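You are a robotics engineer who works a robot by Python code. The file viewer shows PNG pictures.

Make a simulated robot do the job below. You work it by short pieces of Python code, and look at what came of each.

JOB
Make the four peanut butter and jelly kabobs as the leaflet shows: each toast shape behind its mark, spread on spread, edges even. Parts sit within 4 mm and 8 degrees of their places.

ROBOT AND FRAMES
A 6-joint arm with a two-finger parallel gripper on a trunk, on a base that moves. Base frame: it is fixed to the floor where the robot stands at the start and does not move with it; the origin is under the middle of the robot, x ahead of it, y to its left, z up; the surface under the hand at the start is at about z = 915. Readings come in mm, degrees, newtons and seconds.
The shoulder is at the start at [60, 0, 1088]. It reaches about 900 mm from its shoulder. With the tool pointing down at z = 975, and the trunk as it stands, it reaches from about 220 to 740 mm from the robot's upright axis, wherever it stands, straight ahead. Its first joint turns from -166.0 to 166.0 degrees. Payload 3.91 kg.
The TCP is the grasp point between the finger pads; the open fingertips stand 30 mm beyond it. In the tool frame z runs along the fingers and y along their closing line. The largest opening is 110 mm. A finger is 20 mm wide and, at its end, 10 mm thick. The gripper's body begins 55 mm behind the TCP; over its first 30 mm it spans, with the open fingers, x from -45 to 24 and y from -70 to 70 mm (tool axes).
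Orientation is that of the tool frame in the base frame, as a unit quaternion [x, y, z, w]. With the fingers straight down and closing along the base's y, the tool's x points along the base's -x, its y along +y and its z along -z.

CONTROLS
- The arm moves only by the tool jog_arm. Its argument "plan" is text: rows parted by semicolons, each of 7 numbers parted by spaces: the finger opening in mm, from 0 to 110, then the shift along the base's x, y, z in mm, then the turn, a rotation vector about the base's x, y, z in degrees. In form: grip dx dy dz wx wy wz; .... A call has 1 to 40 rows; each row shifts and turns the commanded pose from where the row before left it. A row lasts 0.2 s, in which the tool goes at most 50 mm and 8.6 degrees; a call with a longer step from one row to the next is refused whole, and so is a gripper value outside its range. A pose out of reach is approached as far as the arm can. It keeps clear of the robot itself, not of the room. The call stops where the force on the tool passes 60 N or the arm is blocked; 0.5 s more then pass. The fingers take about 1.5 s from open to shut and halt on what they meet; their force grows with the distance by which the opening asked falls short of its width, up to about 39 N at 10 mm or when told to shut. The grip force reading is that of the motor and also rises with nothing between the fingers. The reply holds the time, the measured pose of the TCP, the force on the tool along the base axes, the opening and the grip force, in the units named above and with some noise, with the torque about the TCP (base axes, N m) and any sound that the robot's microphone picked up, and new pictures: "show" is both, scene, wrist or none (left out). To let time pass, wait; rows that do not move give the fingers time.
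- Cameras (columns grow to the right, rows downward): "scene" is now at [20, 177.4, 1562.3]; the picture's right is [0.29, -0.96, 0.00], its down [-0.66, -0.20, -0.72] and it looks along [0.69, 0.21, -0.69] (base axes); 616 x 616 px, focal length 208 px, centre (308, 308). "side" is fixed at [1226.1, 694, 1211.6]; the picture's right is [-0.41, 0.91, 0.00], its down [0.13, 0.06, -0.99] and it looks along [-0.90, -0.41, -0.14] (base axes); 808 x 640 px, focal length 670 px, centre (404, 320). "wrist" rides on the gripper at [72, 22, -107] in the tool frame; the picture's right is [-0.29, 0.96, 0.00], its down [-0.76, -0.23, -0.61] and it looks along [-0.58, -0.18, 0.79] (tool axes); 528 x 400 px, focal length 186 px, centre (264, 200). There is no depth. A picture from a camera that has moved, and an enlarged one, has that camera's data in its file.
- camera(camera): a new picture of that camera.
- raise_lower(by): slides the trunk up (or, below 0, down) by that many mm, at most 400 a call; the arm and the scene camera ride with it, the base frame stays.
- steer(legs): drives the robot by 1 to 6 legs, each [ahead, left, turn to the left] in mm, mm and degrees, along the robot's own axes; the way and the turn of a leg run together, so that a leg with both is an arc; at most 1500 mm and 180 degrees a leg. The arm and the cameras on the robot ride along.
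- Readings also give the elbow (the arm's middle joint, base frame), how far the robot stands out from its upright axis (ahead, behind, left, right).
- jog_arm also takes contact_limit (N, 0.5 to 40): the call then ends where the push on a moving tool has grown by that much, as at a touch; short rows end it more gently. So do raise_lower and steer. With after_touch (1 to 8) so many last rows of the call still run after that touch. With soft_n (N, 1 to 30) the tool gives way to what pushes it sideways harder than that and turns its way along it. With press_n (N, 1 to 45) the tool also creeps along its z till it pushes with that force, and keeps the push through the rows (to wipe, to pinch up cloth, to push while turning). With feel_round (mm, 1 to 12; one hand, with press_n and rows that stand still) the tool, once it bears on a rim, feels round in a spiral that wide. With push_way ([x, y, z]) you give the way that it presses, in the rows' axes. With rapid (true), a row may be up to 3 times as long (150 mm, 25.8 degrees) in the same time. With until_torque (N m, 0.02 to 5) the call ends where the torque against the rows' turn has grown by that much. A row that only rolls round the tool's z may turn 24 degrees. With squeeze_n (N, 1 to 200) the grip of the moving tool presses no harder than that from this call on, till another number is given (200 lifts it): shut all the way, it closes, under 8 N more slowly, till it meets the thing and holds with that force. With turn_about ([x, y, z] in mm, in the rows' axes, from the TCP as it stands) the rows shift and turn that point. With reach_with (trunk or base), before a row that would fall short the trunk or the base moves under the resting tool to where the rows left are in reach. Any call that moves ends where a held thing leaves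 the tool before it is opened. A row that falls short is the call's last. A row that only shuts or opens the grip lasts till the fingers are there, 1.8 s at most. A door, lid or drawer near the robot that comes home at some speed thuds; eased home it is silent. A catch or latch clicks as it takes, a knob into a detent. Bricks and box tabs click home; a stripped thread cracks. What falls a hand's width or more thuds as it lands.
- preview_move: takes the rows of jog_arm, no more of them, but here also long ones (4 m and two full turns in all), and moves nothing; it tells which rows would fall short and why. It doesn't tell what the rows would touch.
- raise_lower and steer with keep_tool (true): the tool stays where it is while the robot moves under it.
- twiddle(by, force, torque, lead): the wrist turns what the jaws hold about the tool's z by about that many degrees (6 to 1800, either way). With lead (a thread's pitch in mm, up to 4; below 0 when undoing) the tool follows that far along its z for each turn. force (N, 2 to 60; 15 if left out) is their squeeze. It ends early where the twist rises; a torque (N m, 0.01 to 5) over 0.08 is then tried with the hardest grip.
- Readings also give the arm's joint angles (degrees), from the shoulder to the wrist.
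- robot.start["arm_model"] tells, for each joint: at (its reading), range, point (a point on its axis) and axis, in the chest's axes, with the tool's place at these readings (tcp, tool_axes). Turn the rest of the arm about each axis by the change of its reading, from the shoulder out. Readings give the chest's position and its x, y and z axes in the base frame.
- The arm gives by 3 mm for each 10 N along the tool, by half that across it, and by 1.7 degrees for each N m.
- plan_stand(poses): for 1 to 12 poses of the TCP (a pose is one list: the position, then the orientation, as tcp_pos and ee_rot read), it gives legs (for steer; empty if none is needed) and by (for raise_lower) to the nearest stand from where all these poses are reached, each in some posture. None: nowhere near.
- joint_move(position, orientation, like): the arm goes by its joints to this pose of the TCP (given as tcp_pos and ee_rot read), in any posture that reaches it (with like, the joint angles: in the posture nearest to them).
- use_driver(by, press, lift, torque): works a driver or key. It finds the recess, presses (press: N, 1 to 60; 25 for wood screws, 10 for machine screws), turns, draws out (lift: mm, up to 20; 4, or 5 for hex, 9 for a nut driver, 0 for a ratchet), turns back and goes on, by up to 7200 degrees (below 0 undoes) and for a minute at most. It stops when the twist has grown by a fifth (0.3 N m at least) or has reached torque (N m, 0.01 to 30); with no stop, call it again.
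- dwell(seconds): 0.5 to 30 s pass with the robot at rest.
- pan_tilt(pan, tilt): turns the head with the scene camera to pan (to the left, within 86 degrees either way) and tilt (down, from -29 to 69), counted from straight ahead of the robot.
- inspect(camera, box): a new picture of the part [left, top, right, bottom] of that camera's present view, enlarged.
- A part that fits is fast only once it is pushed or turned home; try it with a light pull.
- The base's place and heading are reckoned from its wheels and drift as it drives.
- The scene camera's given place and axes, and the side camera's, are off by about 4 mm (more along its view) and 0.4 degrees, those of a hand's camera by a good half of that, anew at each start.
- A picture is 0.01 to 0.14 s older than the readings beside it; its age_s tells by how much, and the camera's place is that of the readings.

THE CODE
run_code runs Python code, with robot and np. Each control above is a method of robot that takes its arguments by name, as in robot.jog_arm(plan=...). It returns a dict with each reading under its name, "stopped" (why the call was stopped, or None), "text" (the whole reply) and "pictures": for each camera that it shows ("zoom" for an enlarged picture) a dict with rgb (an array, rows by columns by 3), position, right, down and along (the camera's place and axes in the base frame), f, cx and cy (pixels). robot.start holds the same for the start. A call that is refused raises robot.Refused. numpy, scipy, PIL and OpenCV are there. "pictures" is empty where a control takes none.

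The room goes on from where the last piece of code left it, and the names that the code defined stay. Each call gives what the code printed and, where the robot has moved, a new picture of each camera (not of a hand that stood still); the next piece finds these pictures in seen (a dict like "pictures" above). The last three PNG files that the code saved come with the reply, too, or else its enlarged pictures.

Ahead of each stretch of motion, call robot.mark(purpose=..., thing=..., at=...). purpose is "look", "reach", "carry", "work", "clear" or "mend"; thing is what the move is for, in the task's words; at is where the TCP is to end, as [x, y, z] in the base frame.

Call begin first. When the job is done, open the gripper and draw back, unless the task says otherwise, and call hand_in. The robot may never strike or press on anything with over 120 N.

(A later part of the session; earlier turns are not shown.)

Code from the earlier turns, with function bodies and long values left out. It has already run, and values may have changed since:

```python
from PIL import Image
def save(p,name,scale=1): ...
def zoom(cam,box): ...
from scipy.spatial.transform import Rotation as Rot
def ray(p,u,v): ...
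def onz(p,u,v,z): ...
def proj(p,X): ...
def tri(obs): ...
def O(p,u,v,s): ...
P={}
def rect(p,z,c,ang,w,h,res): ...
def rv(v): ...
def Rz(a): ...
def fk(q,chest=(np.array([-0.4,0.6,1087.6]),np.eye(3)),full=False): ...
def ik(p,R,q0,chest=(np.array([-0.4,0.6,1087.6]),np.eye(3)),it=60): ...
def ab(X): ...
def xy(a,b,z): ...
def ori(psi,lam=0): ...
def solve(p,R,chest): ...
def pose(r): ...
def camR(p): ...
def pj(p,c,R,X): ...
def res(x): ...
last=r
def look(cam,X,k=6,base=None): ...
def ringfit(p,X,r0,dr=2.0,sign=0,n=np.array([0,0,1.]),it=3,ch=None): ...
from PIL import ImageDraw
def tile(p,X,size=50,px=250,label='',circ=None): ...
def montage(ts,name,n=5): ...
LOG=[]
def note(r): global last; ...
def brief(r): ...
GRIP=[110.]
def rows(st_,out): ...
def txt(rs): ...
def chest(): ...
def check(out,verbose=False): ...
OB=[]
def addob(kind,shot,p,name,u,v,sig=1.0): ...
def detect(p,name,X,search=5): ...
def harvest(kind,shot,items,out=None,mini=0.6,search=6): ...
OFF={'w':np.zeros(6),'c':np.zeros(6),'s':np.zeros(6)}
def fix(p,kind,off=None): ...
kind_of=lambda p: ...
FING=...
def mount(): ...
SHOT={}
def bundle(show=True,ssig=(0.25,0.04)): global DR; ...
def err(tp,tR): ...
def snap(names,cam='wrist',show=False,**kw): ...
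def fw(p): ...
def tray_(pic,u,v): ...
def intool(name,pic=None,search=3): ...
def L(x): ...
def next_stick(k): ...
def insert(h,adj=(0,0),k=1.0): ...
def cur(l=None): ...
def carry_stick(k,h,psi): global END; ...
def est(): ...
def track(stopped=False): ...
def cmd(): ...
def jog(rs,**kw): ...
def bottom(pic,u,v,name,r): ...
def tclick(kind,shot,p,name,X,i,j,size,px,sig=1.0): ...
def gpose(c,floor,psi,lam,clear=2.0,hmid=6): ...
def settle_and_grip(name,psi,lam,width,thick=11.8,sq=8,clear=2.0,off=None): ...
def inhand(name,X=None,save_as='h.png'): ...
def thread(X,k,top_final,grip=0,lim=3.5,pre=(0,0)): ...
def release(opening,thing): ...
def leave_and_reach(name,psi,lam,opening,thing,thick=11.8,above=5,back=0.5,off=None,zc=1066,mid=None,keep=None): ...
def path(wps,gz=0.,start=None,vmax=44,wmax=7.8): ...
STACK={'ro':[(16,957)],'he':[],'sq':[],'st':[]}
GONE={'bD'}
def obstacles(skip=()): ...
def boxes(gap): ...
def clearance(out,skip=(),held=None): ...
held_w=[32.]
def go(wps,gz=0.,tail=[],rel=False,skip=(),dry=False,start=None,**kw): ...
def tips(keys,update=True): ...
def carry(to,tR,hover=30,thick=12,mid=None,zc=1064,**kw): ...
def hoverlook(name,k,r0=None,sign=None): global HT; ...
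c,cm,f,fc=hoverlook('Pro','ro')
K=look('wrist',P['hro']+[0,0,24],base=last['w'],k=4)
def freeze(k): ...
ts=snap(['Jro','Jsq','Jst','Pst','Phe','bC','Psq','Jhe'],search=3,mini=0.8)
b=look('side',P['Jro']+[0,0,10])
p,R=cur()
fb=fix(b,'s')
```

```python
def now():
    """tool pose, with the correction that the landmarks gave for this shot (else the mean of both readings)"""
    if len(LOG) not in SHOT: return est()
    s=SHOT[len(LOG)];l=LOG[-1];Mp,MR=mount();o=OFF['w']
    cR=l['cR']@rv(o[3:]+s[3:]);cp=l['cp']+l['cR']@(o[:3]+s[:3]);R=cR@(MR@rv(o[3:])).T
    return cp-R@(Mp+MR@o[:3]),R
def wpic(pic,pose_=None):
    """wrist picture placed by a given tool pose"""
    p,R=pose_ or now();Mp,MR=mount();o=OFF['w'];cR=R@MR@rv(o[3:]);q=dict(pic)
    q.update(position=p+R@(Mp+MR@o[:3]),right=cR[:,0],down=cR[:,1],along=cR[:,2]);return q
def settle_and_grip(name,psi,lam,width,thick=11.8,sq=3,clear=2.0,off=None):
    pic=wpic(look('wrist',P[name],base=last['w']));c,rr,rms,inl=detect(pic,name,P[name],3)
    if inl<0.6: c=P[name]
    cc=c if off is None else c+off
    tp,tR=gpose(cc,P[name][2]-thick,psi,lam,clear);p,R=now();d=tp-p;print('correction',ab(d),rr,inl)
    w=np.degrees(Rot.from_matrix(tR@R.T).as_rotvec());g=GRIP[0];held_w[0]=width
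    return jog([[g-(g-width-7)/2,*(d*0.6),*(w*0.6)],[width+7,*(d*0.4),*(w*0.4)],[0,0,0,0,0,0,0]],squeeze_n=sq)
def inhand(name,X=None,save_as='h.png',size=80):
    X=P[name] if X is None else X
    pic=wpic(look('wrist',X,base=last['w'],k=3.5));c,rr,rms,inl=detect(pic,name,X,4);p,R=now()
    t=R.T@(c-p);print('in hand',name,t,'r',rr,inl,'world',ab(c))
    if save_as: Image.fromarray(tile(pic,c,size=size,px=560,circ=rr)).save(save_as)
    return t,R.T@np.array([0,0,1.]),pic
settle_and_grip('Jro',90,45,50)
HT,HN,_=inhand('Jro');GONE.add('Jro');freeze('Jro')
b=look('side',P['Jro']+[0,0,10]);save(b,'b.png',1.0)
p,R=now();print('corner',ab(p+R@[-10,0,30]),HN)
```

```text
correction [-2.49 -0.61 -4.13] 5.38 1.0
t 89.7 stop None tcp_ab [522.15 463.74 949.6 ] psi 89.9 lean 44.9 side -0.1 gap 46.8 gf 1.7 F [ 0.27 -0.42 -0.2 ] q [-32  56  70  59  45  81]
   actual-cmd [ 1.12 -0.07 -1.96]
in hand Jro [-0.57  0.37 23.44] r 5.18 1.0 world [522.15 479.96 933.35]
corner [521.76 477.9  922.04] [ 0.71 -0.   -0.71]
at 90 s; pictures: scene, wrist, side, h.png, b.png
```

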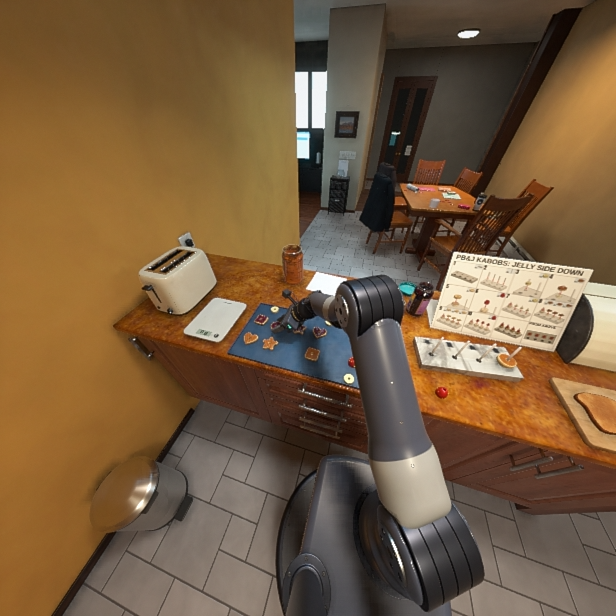

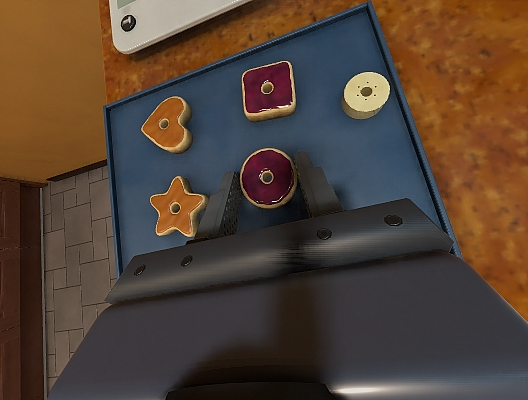

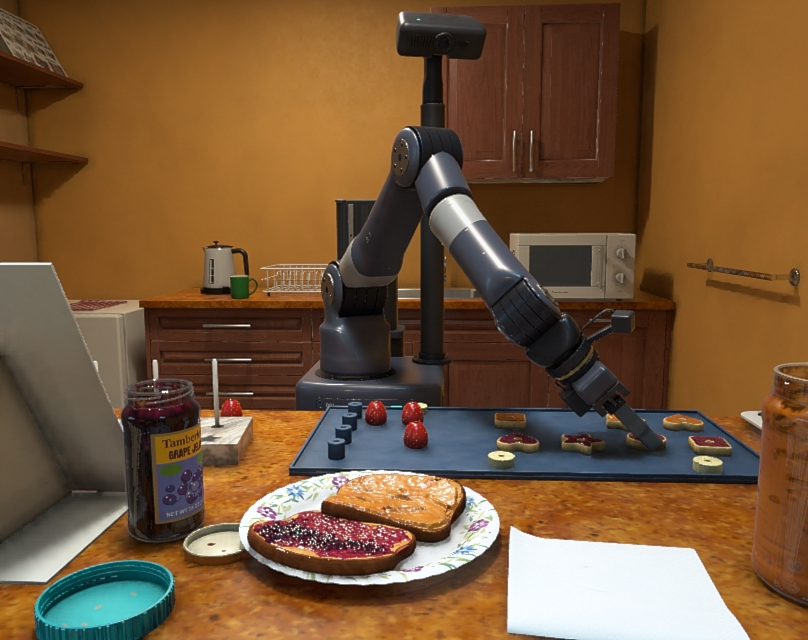

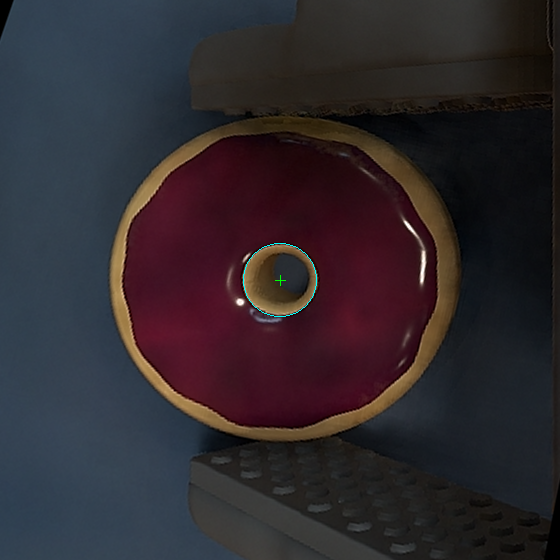

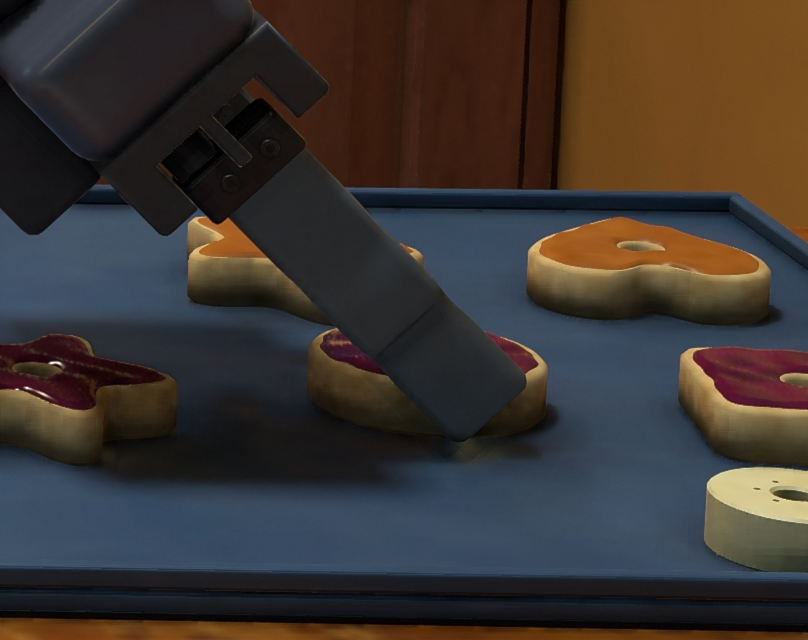

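```python
p,R=now();print(proj(fix(b,'s'),p+R@[-10,33,30]))
FLOOR=921.3
CT=HT-5.9*HN;CT[1]=0
SPOT=xy(436,391,FLOOR)
def tip_up(psi,drop,hover=3.5,dry=False,spot=None,lam=None):
    """turn the held toast upright; its centre ends drop+hover over the spot"""
    spot=SPOT if spot is None else spot
    lam=-np.degrees(np.arctan2(-HN[2],HN[0])) if lam is None else lam
    tR=ori(psi,lam);tp=spot+[0,0,drop+hover]-tR@CT;gz=CT[2];G=tp+gz*tR[:,2]
    p,R=cmd();g0=p+gz*R[:,2];sl=lambda f:Rot.from_rotvec(f*Rot.from_matrix(tR@R.T).as_rotvec()).as_matrix()@R
    w=[dict(g=g0+[0,0,32],R=sl(0.03),v=22,b=12),dict(g=np.r_[((g0+G)/2)[:2],985],R=sl(0.5),b=30),dict(g=G+[0,0,28],R=tR,b=10,**{'in':1}),dict(g=G,v=14)]
    r=go(w,gz=gz,dry=dry)
    if not dry: err(tp,tR)
    return tp,tR
tp,tR=tip_up(90,25,dry=True)
robot.mark(purpose='carry',thing='round jelly toast, stood on edge to turn it over',at=L(tp-[0,0,3.5]))
tp,tR=tip_up(90,25)
p,R=now();Cw=p+R@CT;print('centre',ab(Cw),'normal',ab(R@HN))
b=look('side',Cw);save(b,'b.png',1.3)
K=look('wrist',Cw,base=last['w'],k=3.5);save(K,'k.png',1.5)
```

```text
[462.7  450.66]
qmin [-55.  49.  36. -26.  45.  84.] qmax [-33.  70.  69.  57. 111. 144.] maxstep [ 2.  3.  3. 13.  7. 12.]
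   clear: floor 12.8 [('Pst', np.float64(24.3)), ('Phe', np.float64(32.3)), ('Jsq', np.float64(38.7)), ('Jst', np.float64(39.3))]
rows 16
   clear: floor 12.8 [('Pst', np.float64(24.3)), ('Phe', np.float64(32.3)), ('Jsq', np.float64(38.7)), ('Jst', np.float64(39.3))]
t 93.2 stop None tcp_ab [435.55 414.67 963.7 ] psi 89.8 lean -45.3 side 0.1 gap 42.2 gf 3.8 F [-0.28  0.11  0.1 ] q [-55  70  37 -26 110 144]
   actual-cmd [ 0.25  0.53 -1.68]
  err ab [ 0.95  0.42 -2.53] rot [-0.14 -0.16 -0.08] tcp est [436.95 414.33 963.4 ]
centre [436.24 391.54 947.48] normal [ 0.  1. -0.]
at 93 s; pictures: scene, wrist, side, b.png, k.png
```

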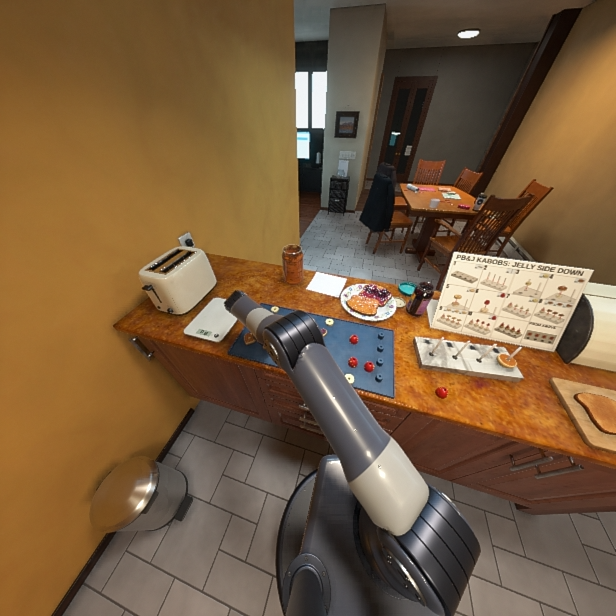

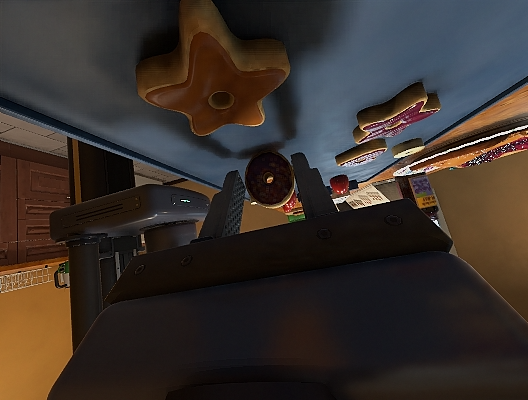

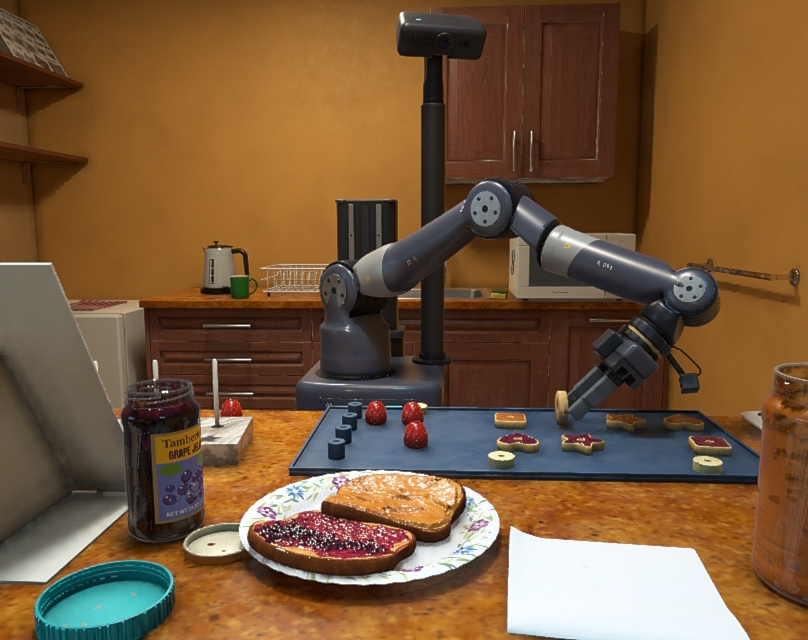

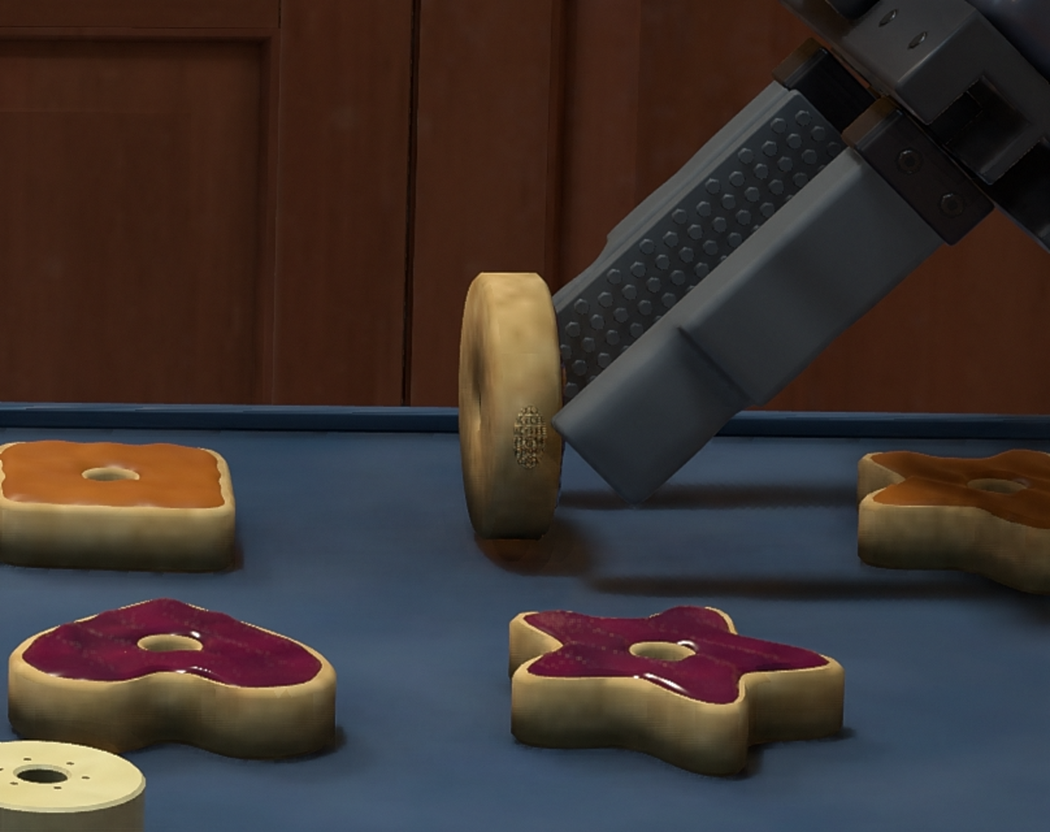

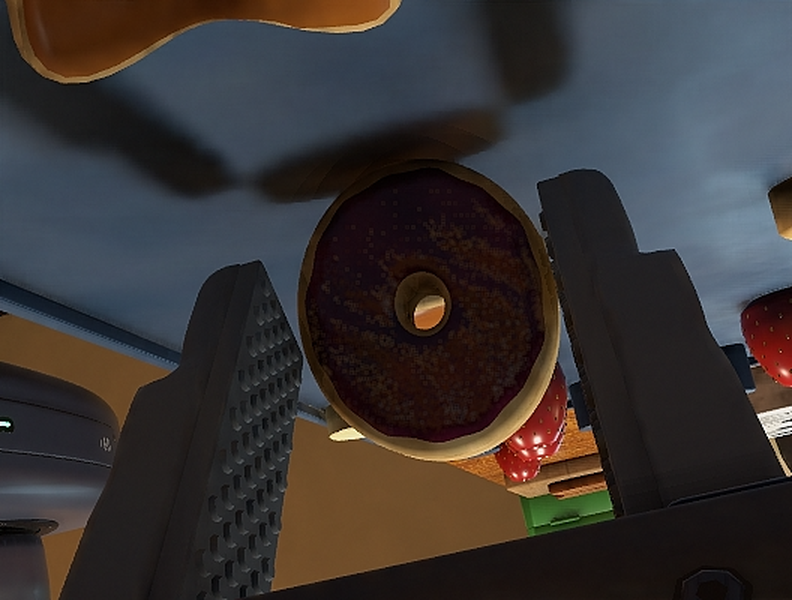

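```python
fb=fix(b,'s')
def on_a(pic,u,v,a):
    o,d=ray(pic,u,v);o,d=ab(o),ab(d);return o+d*(a-o[0])/d[0]
def on_b(pic,u,v,b_):
    o,d=ray(pic,u,v);o,d=ab(o),ab(d);return o+d*(b_-o[1])/d[1]
print('centre side',on_a(fb,510.5/1.3,406/1.3,436.3),'top',on_a(fb,509/1.3,273/1.3,436.3-7.2),'bottom',on_a(fb,512/1.3,539/1.3,436.3+7.2))
print('Psq floor',on_a(fb,110/1.3,569/1.3,435.5+22),'Psq top',on_a(fb,110/1.3,474/1.3,435.5))
p,R=now();print('corner pred',proj(fb,p+R@[-10,31.1,30])*1.3,proj(fb,p+R@[10,31.1,30])*1.3,'obs 552,420 / 635,505',ab(p+R@[-10,31.1,30]))
wp=wpic(K);print('hole by wrist',[on_b(wp,423/1.5,304/1.5,bb) for bb in (390,392,394)])
print(last['w']['age_s'],b['age_s'])
```

```text
centre side [436.3  383.8  947.54] top [429.1  384.14 971.21] bottom [443.5  383.45 924.07]
Psq floor [457.5  307.78 921.7 ] Psq top [435.5  309.83 933.39]
corner pred [554.38 440.87] [630.74 518.06] obs 552,420 / 635,505 [467.32 386.08 949.63]
hole by wrist [array([436.72, 390.  , 946.59]), array([436.99, 392.  , 947.12]), array([437.26, 394.  , 947.66])]
0.024 0.08
at 93 s; pictures: none, as the robot has not moved
```

```python
def overlay(pic,pose_,gap,name,crop=None,sc=3):
    p,R=pose_;im=Image.fromarray(pic['rgb'].astype(np.uint8));u,v=proj(pic,p+R@[0,0,10]);crop=crop or (int(u)-170,int(v)-130,int(u)+170,int(v)+130)
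    im=im.crop(crop).resize(((crop[2]-crop[0])*sc,(crop[3]-crop[1])*sc),Image.LANCZOS);d=ImageDraw.Draw(im)
    for y,col in ((gap/2,(0,255,0)),(gap/2+10,(255,0,0)),(-gap/2,(0,255,255))):
        pts=[(-10,y,-45),(-10,y,30),(10,y,30),(10,y,-45)];uv=(proj(pic,np.array(pts)@R.T+p)-crop[:2])*sc;d.line([tuple(x) for x in uv],fill=col)
    im.save(name)
overlay(fb,now(),42.2,'b.png')
ts=snap(['Pst','Jst','Jhe'],search=3,mini=0.7);montage(ts,'m.png',3)
pic=wpic(look('wrist',P['Pst'],base=last['w'],k=3));c,rr,rms,inl=detect(pic,'Pst',P['Pst'],3);print(ab(c-P['Pst']),rr,inl)
```

```text
[0.15 1.82 0.  ] 5.22 1.0
at 93 s; pictures: b.png, m.png
```

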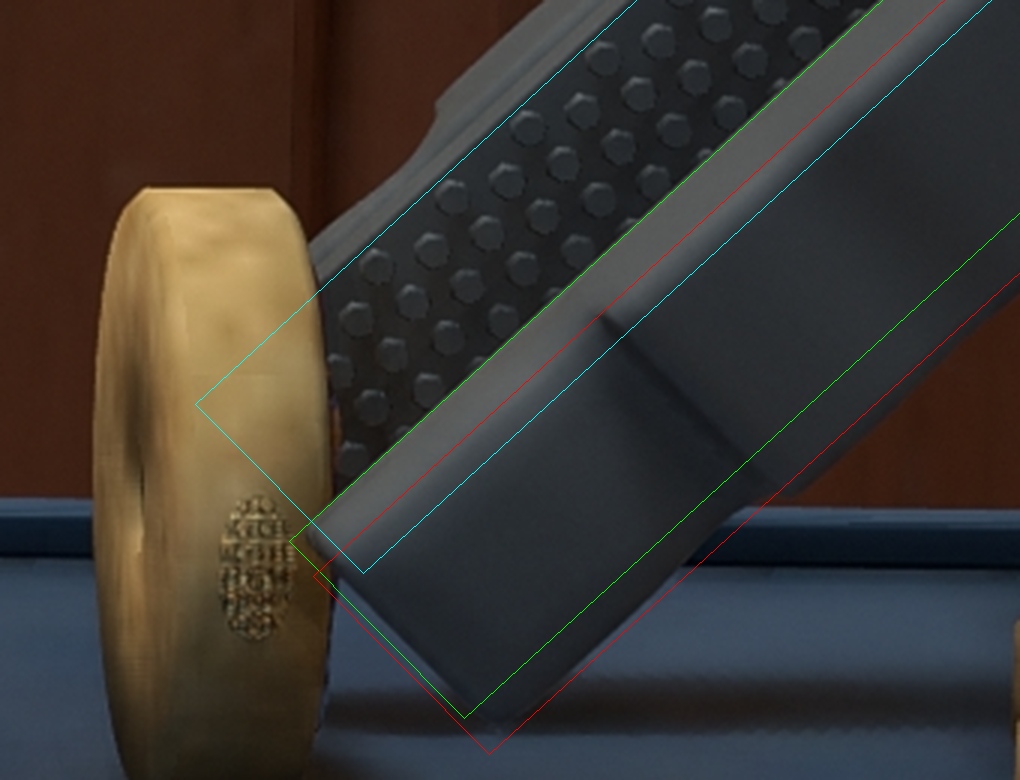

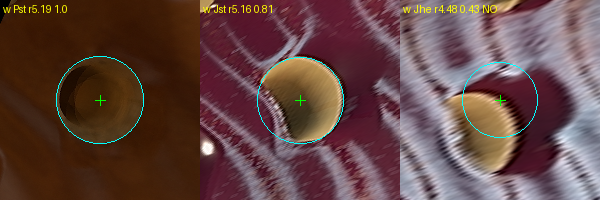

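```python
OB[:]=[o for o in OB if not(o[0]=='w' and o[1]==len(LOG))]
jog([[0,0,0,-1.2,0,0,0],[0,0,0,0,0,0,0],[60,0,0,0,0,0,0]])
b=look('side',xy(436,386,946));save(b,'b.png',1.3)
K=look('wrist',xy(436,388,946),base=last['w'],k=3.5);save(K,'k.png',1.5)
```

```text
t 94.1 stop None tcp_ab [436.5  415.49 963.8 ] psi 90.0 lean -45.2 side 0.1 gap 60.2 gf 0.1 F [-0.75 -0.57  0.  ] q [-55  70  37 -26 110 144]
   ['mean force: [0.39, 0.04, 0.0]']
   actual-cmd [ 0.23  1.05 -0.15]
at 94 s; pictures: scene, wrist, side, b.png, k.png
```

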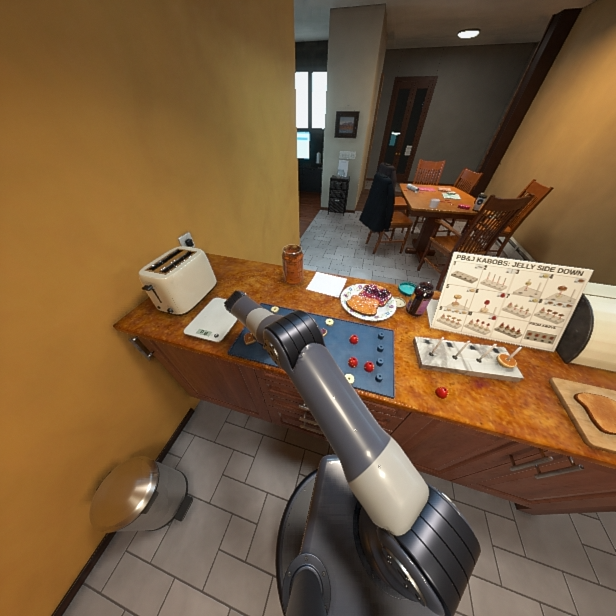

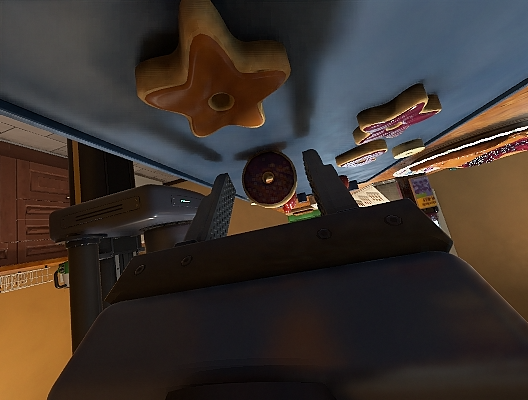

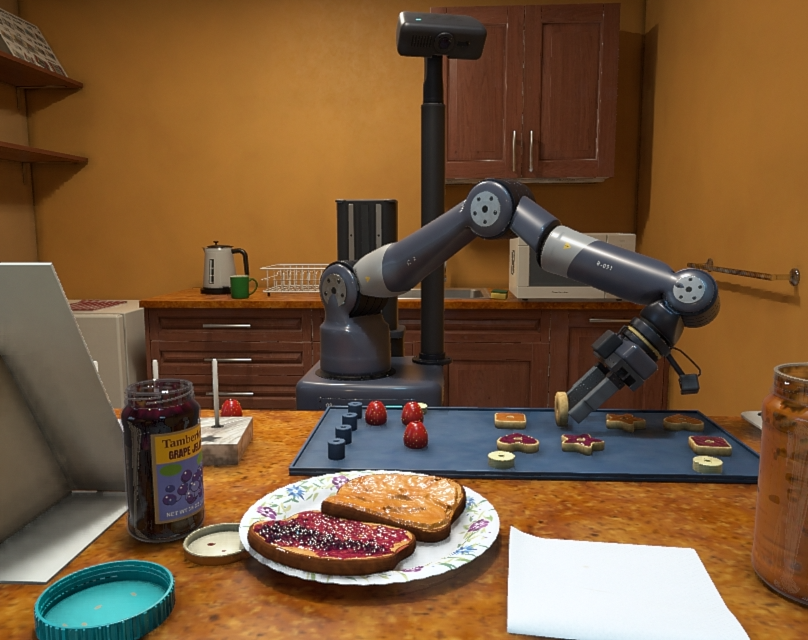

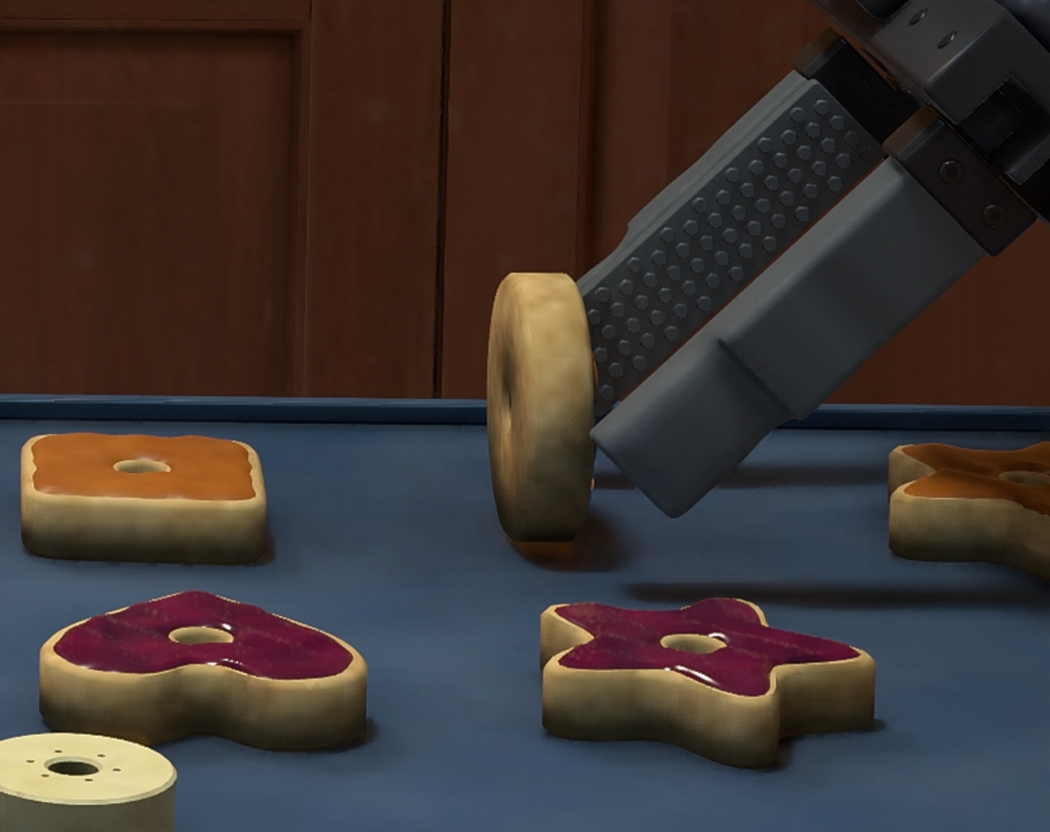

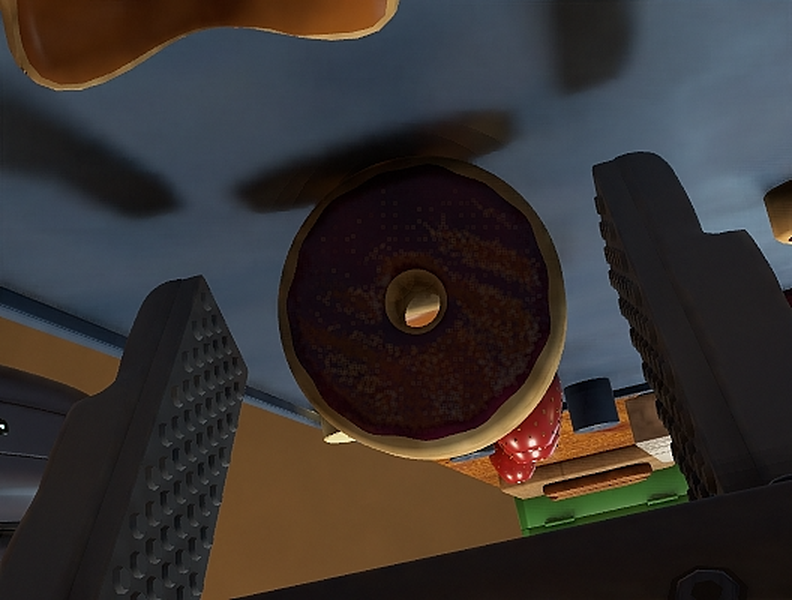

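```python
fb=fix(b,'s');wp=wpic(K)
c1=on_a(fb,540.5/1.3,407.5/1.3,436.6);c2=on_b(wp,416/1.5,302/1.5,c1[1]+5.9);print(c1,c2)
CS_=xy(c2[0],c1[1],c1[2])
def t3pose(C,psi,lam=65,up=0.,clear=0.5,delta=5.5):
    R=ori(psi,lam);ex=xy(np.cos(np.radians(psi)),np.sin(np.radians(psi)),0)
    corner=C+(5.9-clear)*ex+[0,0,delta+up];return corner-R@[10,0,30],R
def swing(C,psi,opening,dry=False,**kw):
    tp,tR=t3pose(C,psi,**kw);gz=24
    r=go([dict(g=tp+gz*tR[:,2],R=tR,grip=opening,w=8.2)],gz=gz,dry=dry)
    if not dry: err(tp,tR)
    return tp,tR
tp,tR=swing(CS_,90,62,dry=True)
robot.mark(purpose='reach',thing='round jelly toast, from its bare side',at=L(tp))
tp,tR=swing(CS_,90,62)
b=look('side',CS_);fb=fix(b,'s');overlay(fb,now(),62,'b.png')
K=look('wrist',CS_,base=last['w'],k=3.5);save(K,'k.png',1.5)
```

```text
[436.6  383.59 945.83] [436.67 389.49 945.65]
qmin [-55.  40.  39. -24.  39.  34.] qmax [-21.  69. 100.  94. 107. 145.] maxstep [ 3.  5.  7. 15.  9. 16.]
   clear: floor 13.4 [('Psq', np.float64(6.1)), ('Jhe', np.float64(23.9)), ('Jst', np.float64(34.0)), ('Phe', np.float64(38.3))]
rows 16
   clear: floor 13.4 [('Psq', np.float64(6.1)), ('Jhe', np.float64(23.9)), ('Jst', np.float64(34.0)), ('Phe', np.float64(38.3))]
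t 98.0 stop None tcp_ab [437.61 357.92 955.1 ] psi 90.0 lean 65.0 side 0.2 gap 62.0 gf 0.1 F [-0.05 -0.41  0.3 ] q [-21  49 100  94  59  34]
   actual-cmd [0.46 0.53 1.05]
  err ab [0.37 1.11 1.86] rot [ 0.02 -0.13  0.01] tcp est [437.04 358.69 956.8 ]
at 98 s; pictures: scene, wrist, side, b.png, k.png
```

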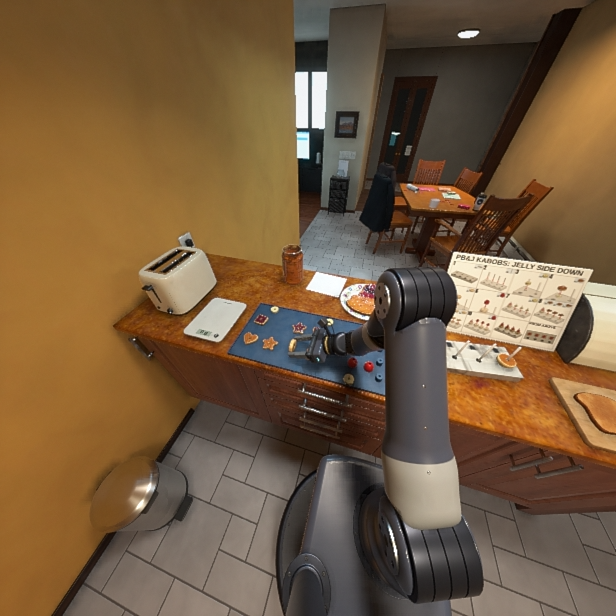

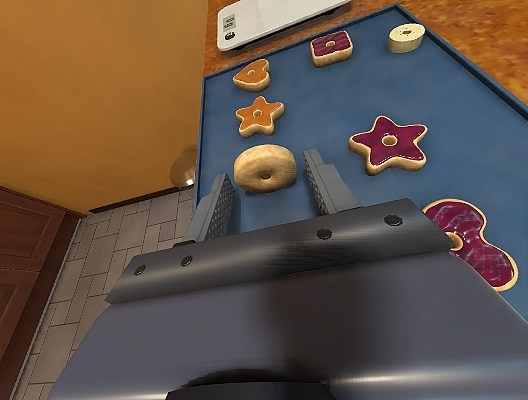

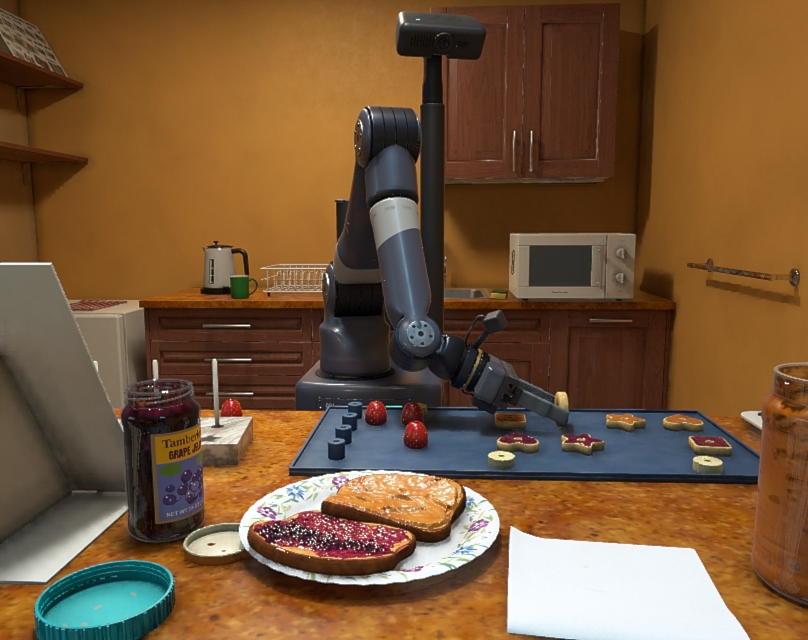

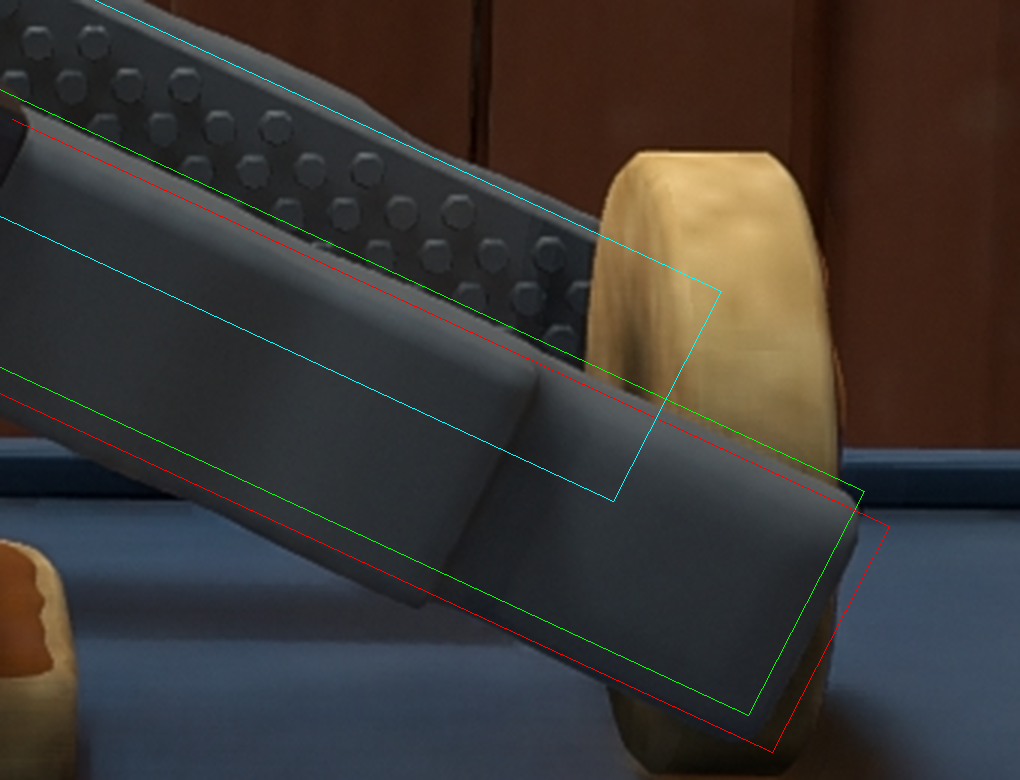

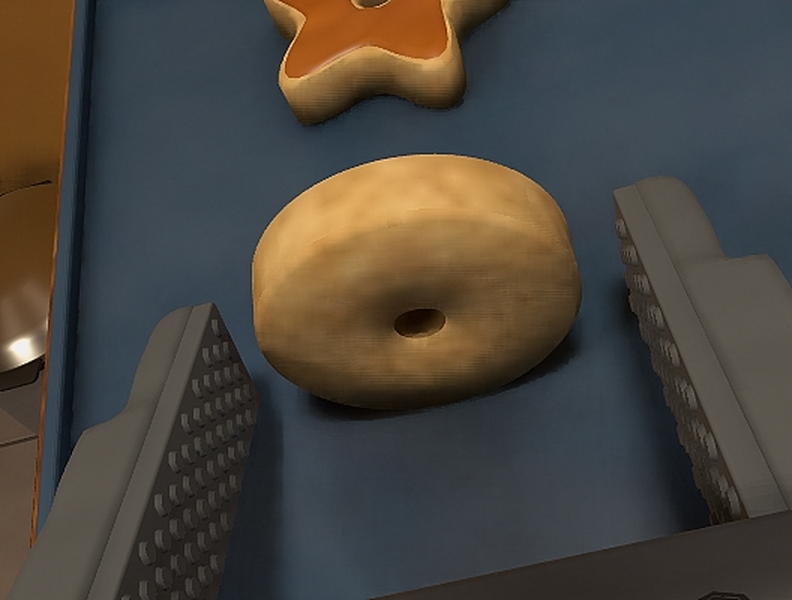

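```python
held_w[0]=50
jog([[56,0,0,0,0,0,0],[0,0,0,0,0,0,0]],squeeze_n=2.5)
def inhand_v(C,psi,r0=4.0):
    """hole on the bare face of a standing toast"""
    n=xy(np.cos(np.radians(psi)),np.sin(np.radians(psi)),0);X=C-5.9*n
    pic=wpic(look('wrist',X,base=last['w'],k=4));p,R=now()
    c=X
    for dr in (2.5,1.2): c,rr,rms,inl=ringfit(pic,c,r0,dr,1,n=n)
    t=R.T@(c-p);print('bare hole',ab(c),'tool',t,rr,inl)
    im=Image.fromarray(pic['rgb'].astype(np.uint8)).resize((1056,800),Image.LANCZOS);d=ImageDraw.Draw(im)
    th=np.linspace(0,6.3,50);e1=np.cross(n,[0,0,1.]);
    for rad in(rr,25): d.line([tuple(x) for x in 2*proj(pic,c+rad*(np.cos(th)[:,None]*e1+np.sin(th)[:,None]*np.array([0,0,1.])))],fill=(0,255,0))
    im.save('k.png');return t,R.T@(-n),pic
HT,HN,pic=inhand_v(CS_,90)
b=look('side',CS_);fb=fix(b,'s');overlay(fb,now(),last['finger_gap'],'b.png')
```

```text
t 99.4 stop None tcp_ab [437.25 358.37 955.1 ] psi 90.2 lean 64.7 side -0.1 gap 47.2 gf 3.8 F [ 0.64 -0.56  0.8 ] q [-21  49 100  94  58  34]
   ['mean force: [-0.05, -0.2, 0.28]']
   actual-cmd [-0.36  1.06  0.55]
bare hole [437.53 377.69 949.66] tool [ 2.57  0.9  19.21] 3.7 1.0
at 99 s; pictures: scene, wrist, side, k.png, b.png
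```

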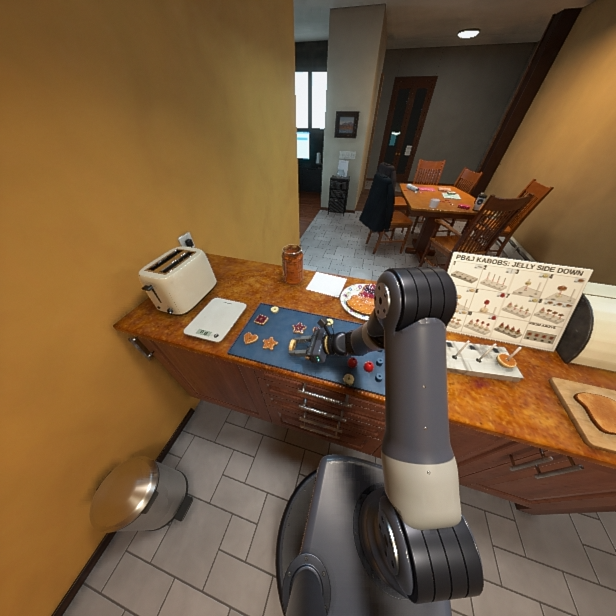

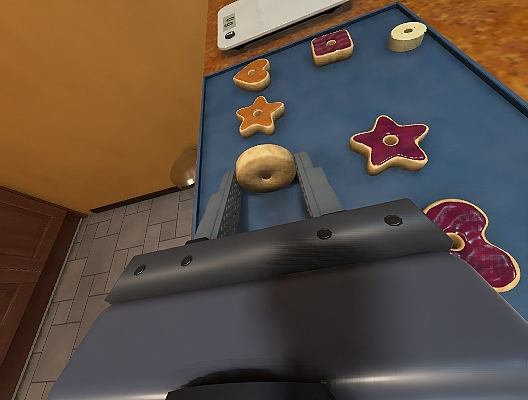

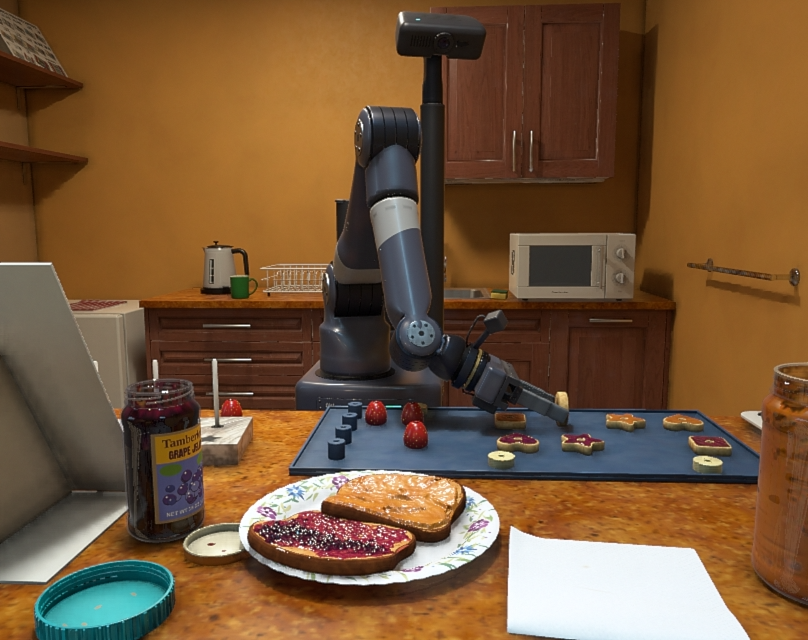

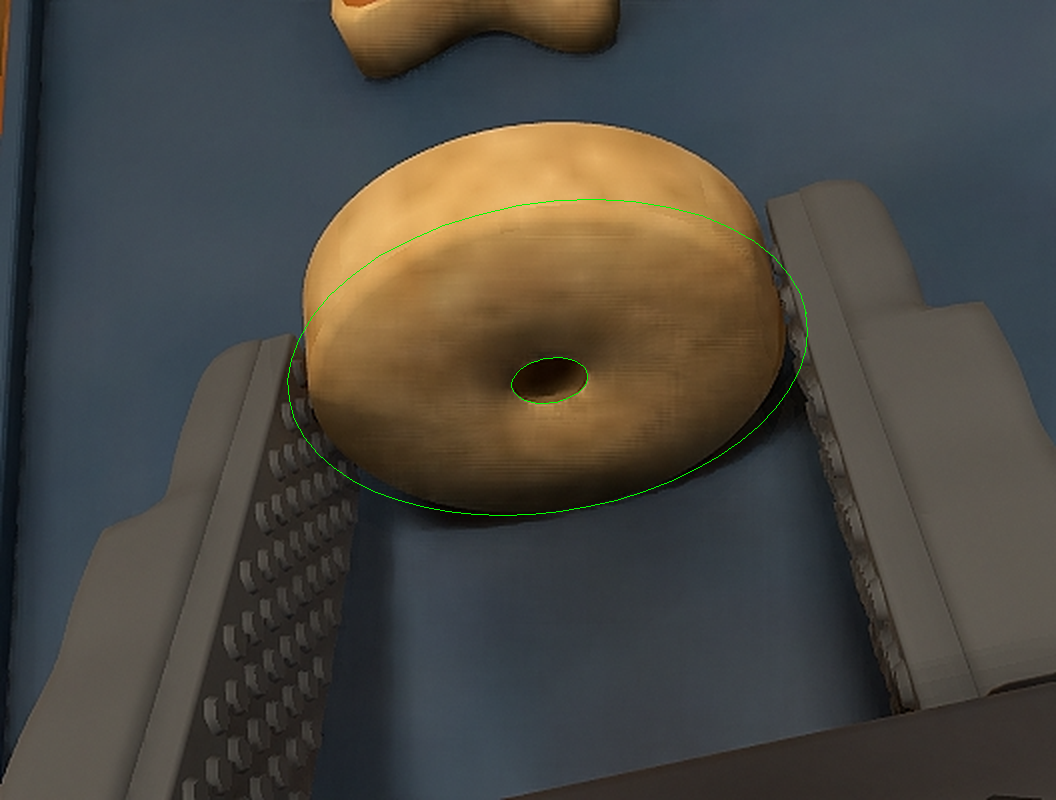

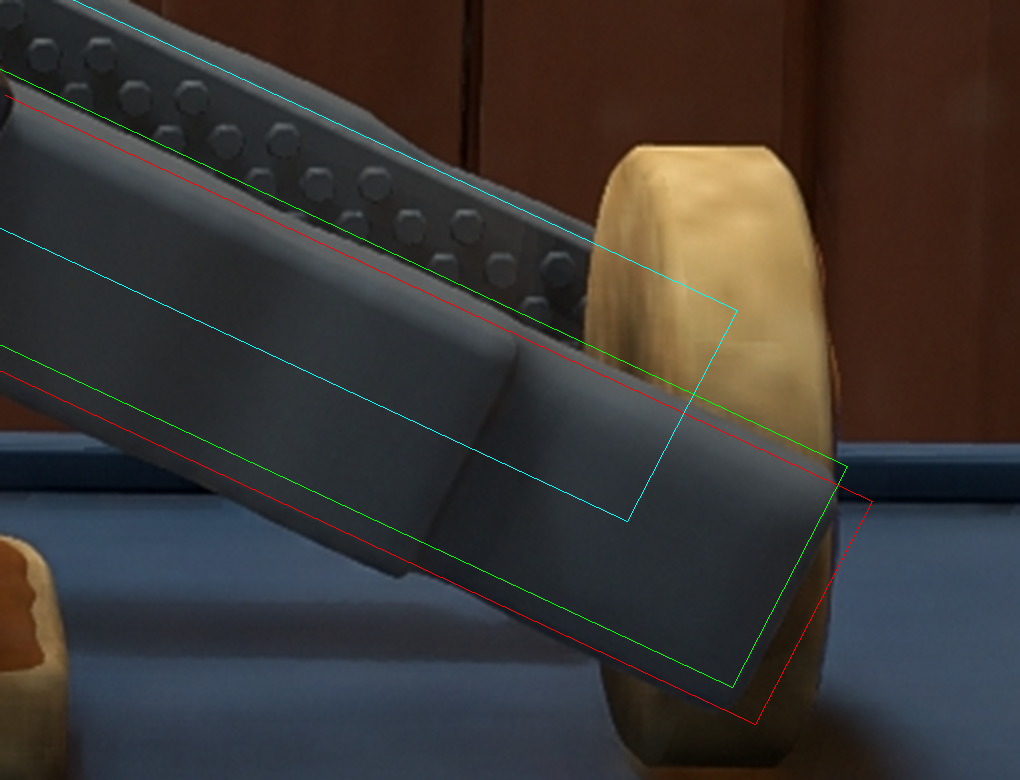

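```python
ts=snap(['Pst','Phe','Jst','Jsq','bC'],search=4,mini=0.75)
bundle(ssig=(0.6,0.08))
p,R=now();print('pose',ab(p),'est',ab(est()[0]))
fb=fix(b,'s');u0,v0=proj(fb,p+R@[0,0,10]);
c1=on_a(fix(look('side',CS_),'s'),540.5/1.3,407.5/1.3,436.6);print(c1)
CS_=xy(436.7,c1[1],c1[2])
n=xy(0,1,0)
pic=wpic(look('wrist',CS_,base=last['w'],k=4))
for dep in (0,1.2,2.0):
    c,rr,rms,inl=ringfit(pic,CS_-(5.9-dep)*n+[0,0,2.5],3.8,2,1,n=n);print(dep,ab(c),rr,inl,R.T@(c-dep*n-p))
print('from side',R.T@(CS_-5.9*n-p))
```

```text
rms {'w': 0.24, 'c': 0.27, 's': 0.24} fing [-10.57  -0.6   -9.5   -2.94   2.39  -3.81   3.46   0.52  -3.7   -0.77
  -0.7   -2.36  -0.08   0.93]
OFF {'w': array([-2.13, -0.17, -0.2 ,  0.28, -0.2 , -0.04]), 'c': array([-0.69, -1.26, -1.04, -0.2 ,  0.22, -0.06]), 's': array([-11.2 ,   1.96,  -0.16,   0.1 ,   0.45,   0.31])} DR [0.97 1.2  0.45] sd w [0.34 0.36 0.59 0.08 0.05 0.05]
true mount [  72.32   20.52 -106.58] given [  71.46   22.48 -106.52]
worst [('w', 0, 'k1', [-1.2, -0.2]), ('w', 0, 'sB', [-0.8, -0.4]), ('s', 0, 'sD', [0.4, 0.8]), ('c', 0, 'k3', [-0.7, -0.6])]
shots {27: [0.08, -0.44, -0.38, 0.01, 0.03, -0.02], 30: [0.8, 0.32, -0.68, -0.01, 0.08, 0.06], 35: [-0.01, -0.3, 1.19, -0.0, 0.02, -0.03], 40: [0.54, 1.1, -0.67, -0.03, 0.07, 0.03]}
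pose [436.66 358.64 955.81] est [436.69 359.22 955.51]
[436.6  382.48 946.6 ]
0 [437.74 376.58 950.42] 3.69 1.0 [ 2.75  1.1  18.52]
1.2 [437.46 377.78 948.76] 3.74 1.0 [ 1.25  0.82 19.23]
2.0 [437.27 378.58 947.65] 3.78 1.0 [ 0.24  0.63 19.71]
from side [-0.71  0.07 20.15]
at 99 s; pictures: 335_zoom.png, 337_zoom.png, 338_zoom.png
```

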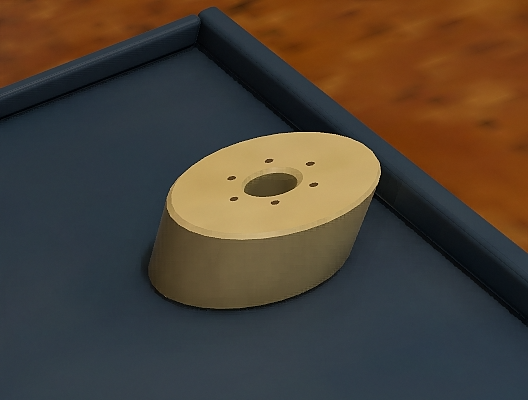

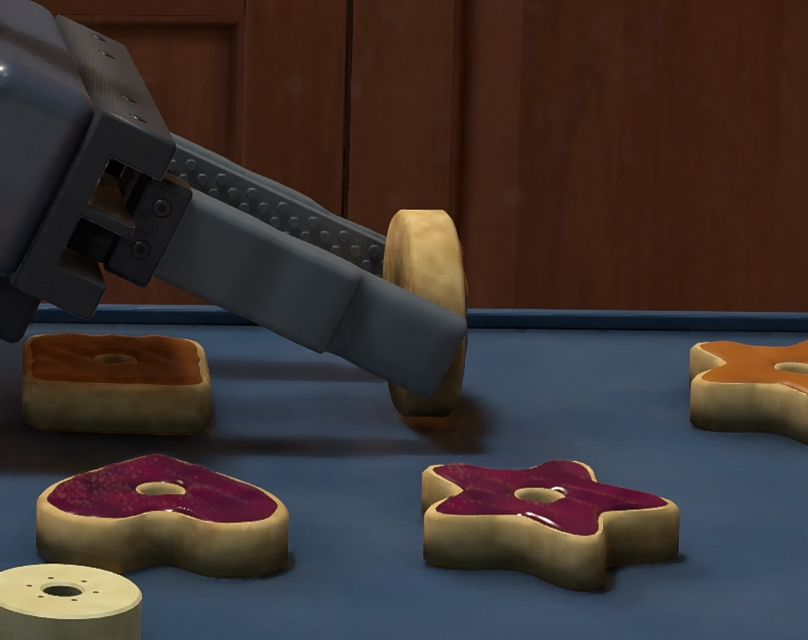

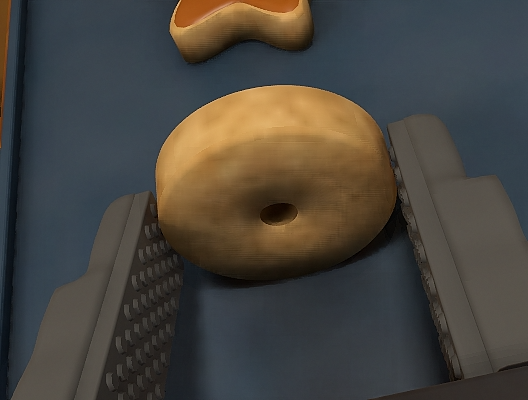

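```python
FING=[(p_,u,v,[X[0],X[1],29]) for p_,u,v,X in FING]
bundle(ssig=(0.6,0.08))
b=look('side',xy(436.7,383.6,945.8));fb=fix(b,'s')
im=b['rgb'];print(b['cx'],b['cy'])
c1=on_a(fb,424.5,313,436.7);CS_=xy(*c1);p,R=now();print(c1,'from side',R.T@(CS_-5.9*n-p))
pic=wpic(look('wrist',CS_,base=last['w'],k=4))
for dep in (1.2,2.0):
    c,rr,rms,inl=ringfit(pic,CS_-(5.9-dep)*n+[0,0,2.5],3.8,2,1,n=n);print(dep,ab(c),rr,inl,R.T@(c-dep*n-p))
save(b,'b.png')
for k in ['hro','tro','tro_0','Psq','Jst']:print(k,ab(P[k]))
```

```text
rms {'w': 0.24, 'c': 0.27, 's': 0.24} fing [-8.44 -0.03 -7.48 -1.94  1.73 -2.66  3.02  1.92 -3.08 -0.22 -0.59 -1.7
  0.12  1.79]
OFF {'w': array([-2.17,  0.23, -0.49,  0.29, -0.21, -0.04]), 'c': array([-0.61, -1.65, -1.13, -0.21,  0.23, -0.06]), 's': array([-11.31,   1.62,   0.05,   0.11,   0.45,   0.31])} DR [0.91 1.15 0.45] sd w [0.33 0.35 0.58 0.08 0.05 0.05]
true mount [  72.2    20.43 -107.05] given [  71.46   22.48 -106.52]
worst [('w', 0, 'k1', [-1.2, -0.2]), ('w', 0, 'sB', [-0.8, -0.4]), ('c', 0, 'k3', [-0.7, -0.6]), ('s', 0, 'sD', [0.4, 0.8])]
shots {27: [0.13, -0.36, -0.29, 0.01, 0.03, -0.02], 30: [0.63, 0.23, -0.68, -0.01, 0.07, 0.06], 35: [0.03, -0.44, 1.11, 0.0, 0.02, -0.03], 40: [0.59, 0.77, -0.77, -0.03, 0.07, 0.03]}
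-520.1 -221.3
[436.7  384.3  947.19] from side [ 0.3  -0.08 21.42]
1.2 [436.18 379.6  947.74] 3.95 0.57 [ 0.8  -0.6  21.18]
2.0 [436.69 380.4  949.14] 6.2 0.56 [ 2.07 -0.09 20.59]
hro [ 564.62 -319.63  946.76]
tro [ 564.1  -317.8  1036.97]
tro_0 [ 568.34 -318.87 1038.49]
Psq [435.23 310.04 934.72]
Jst [537.53 391.34 934.54]
at 99 s; pictures: b.png
```

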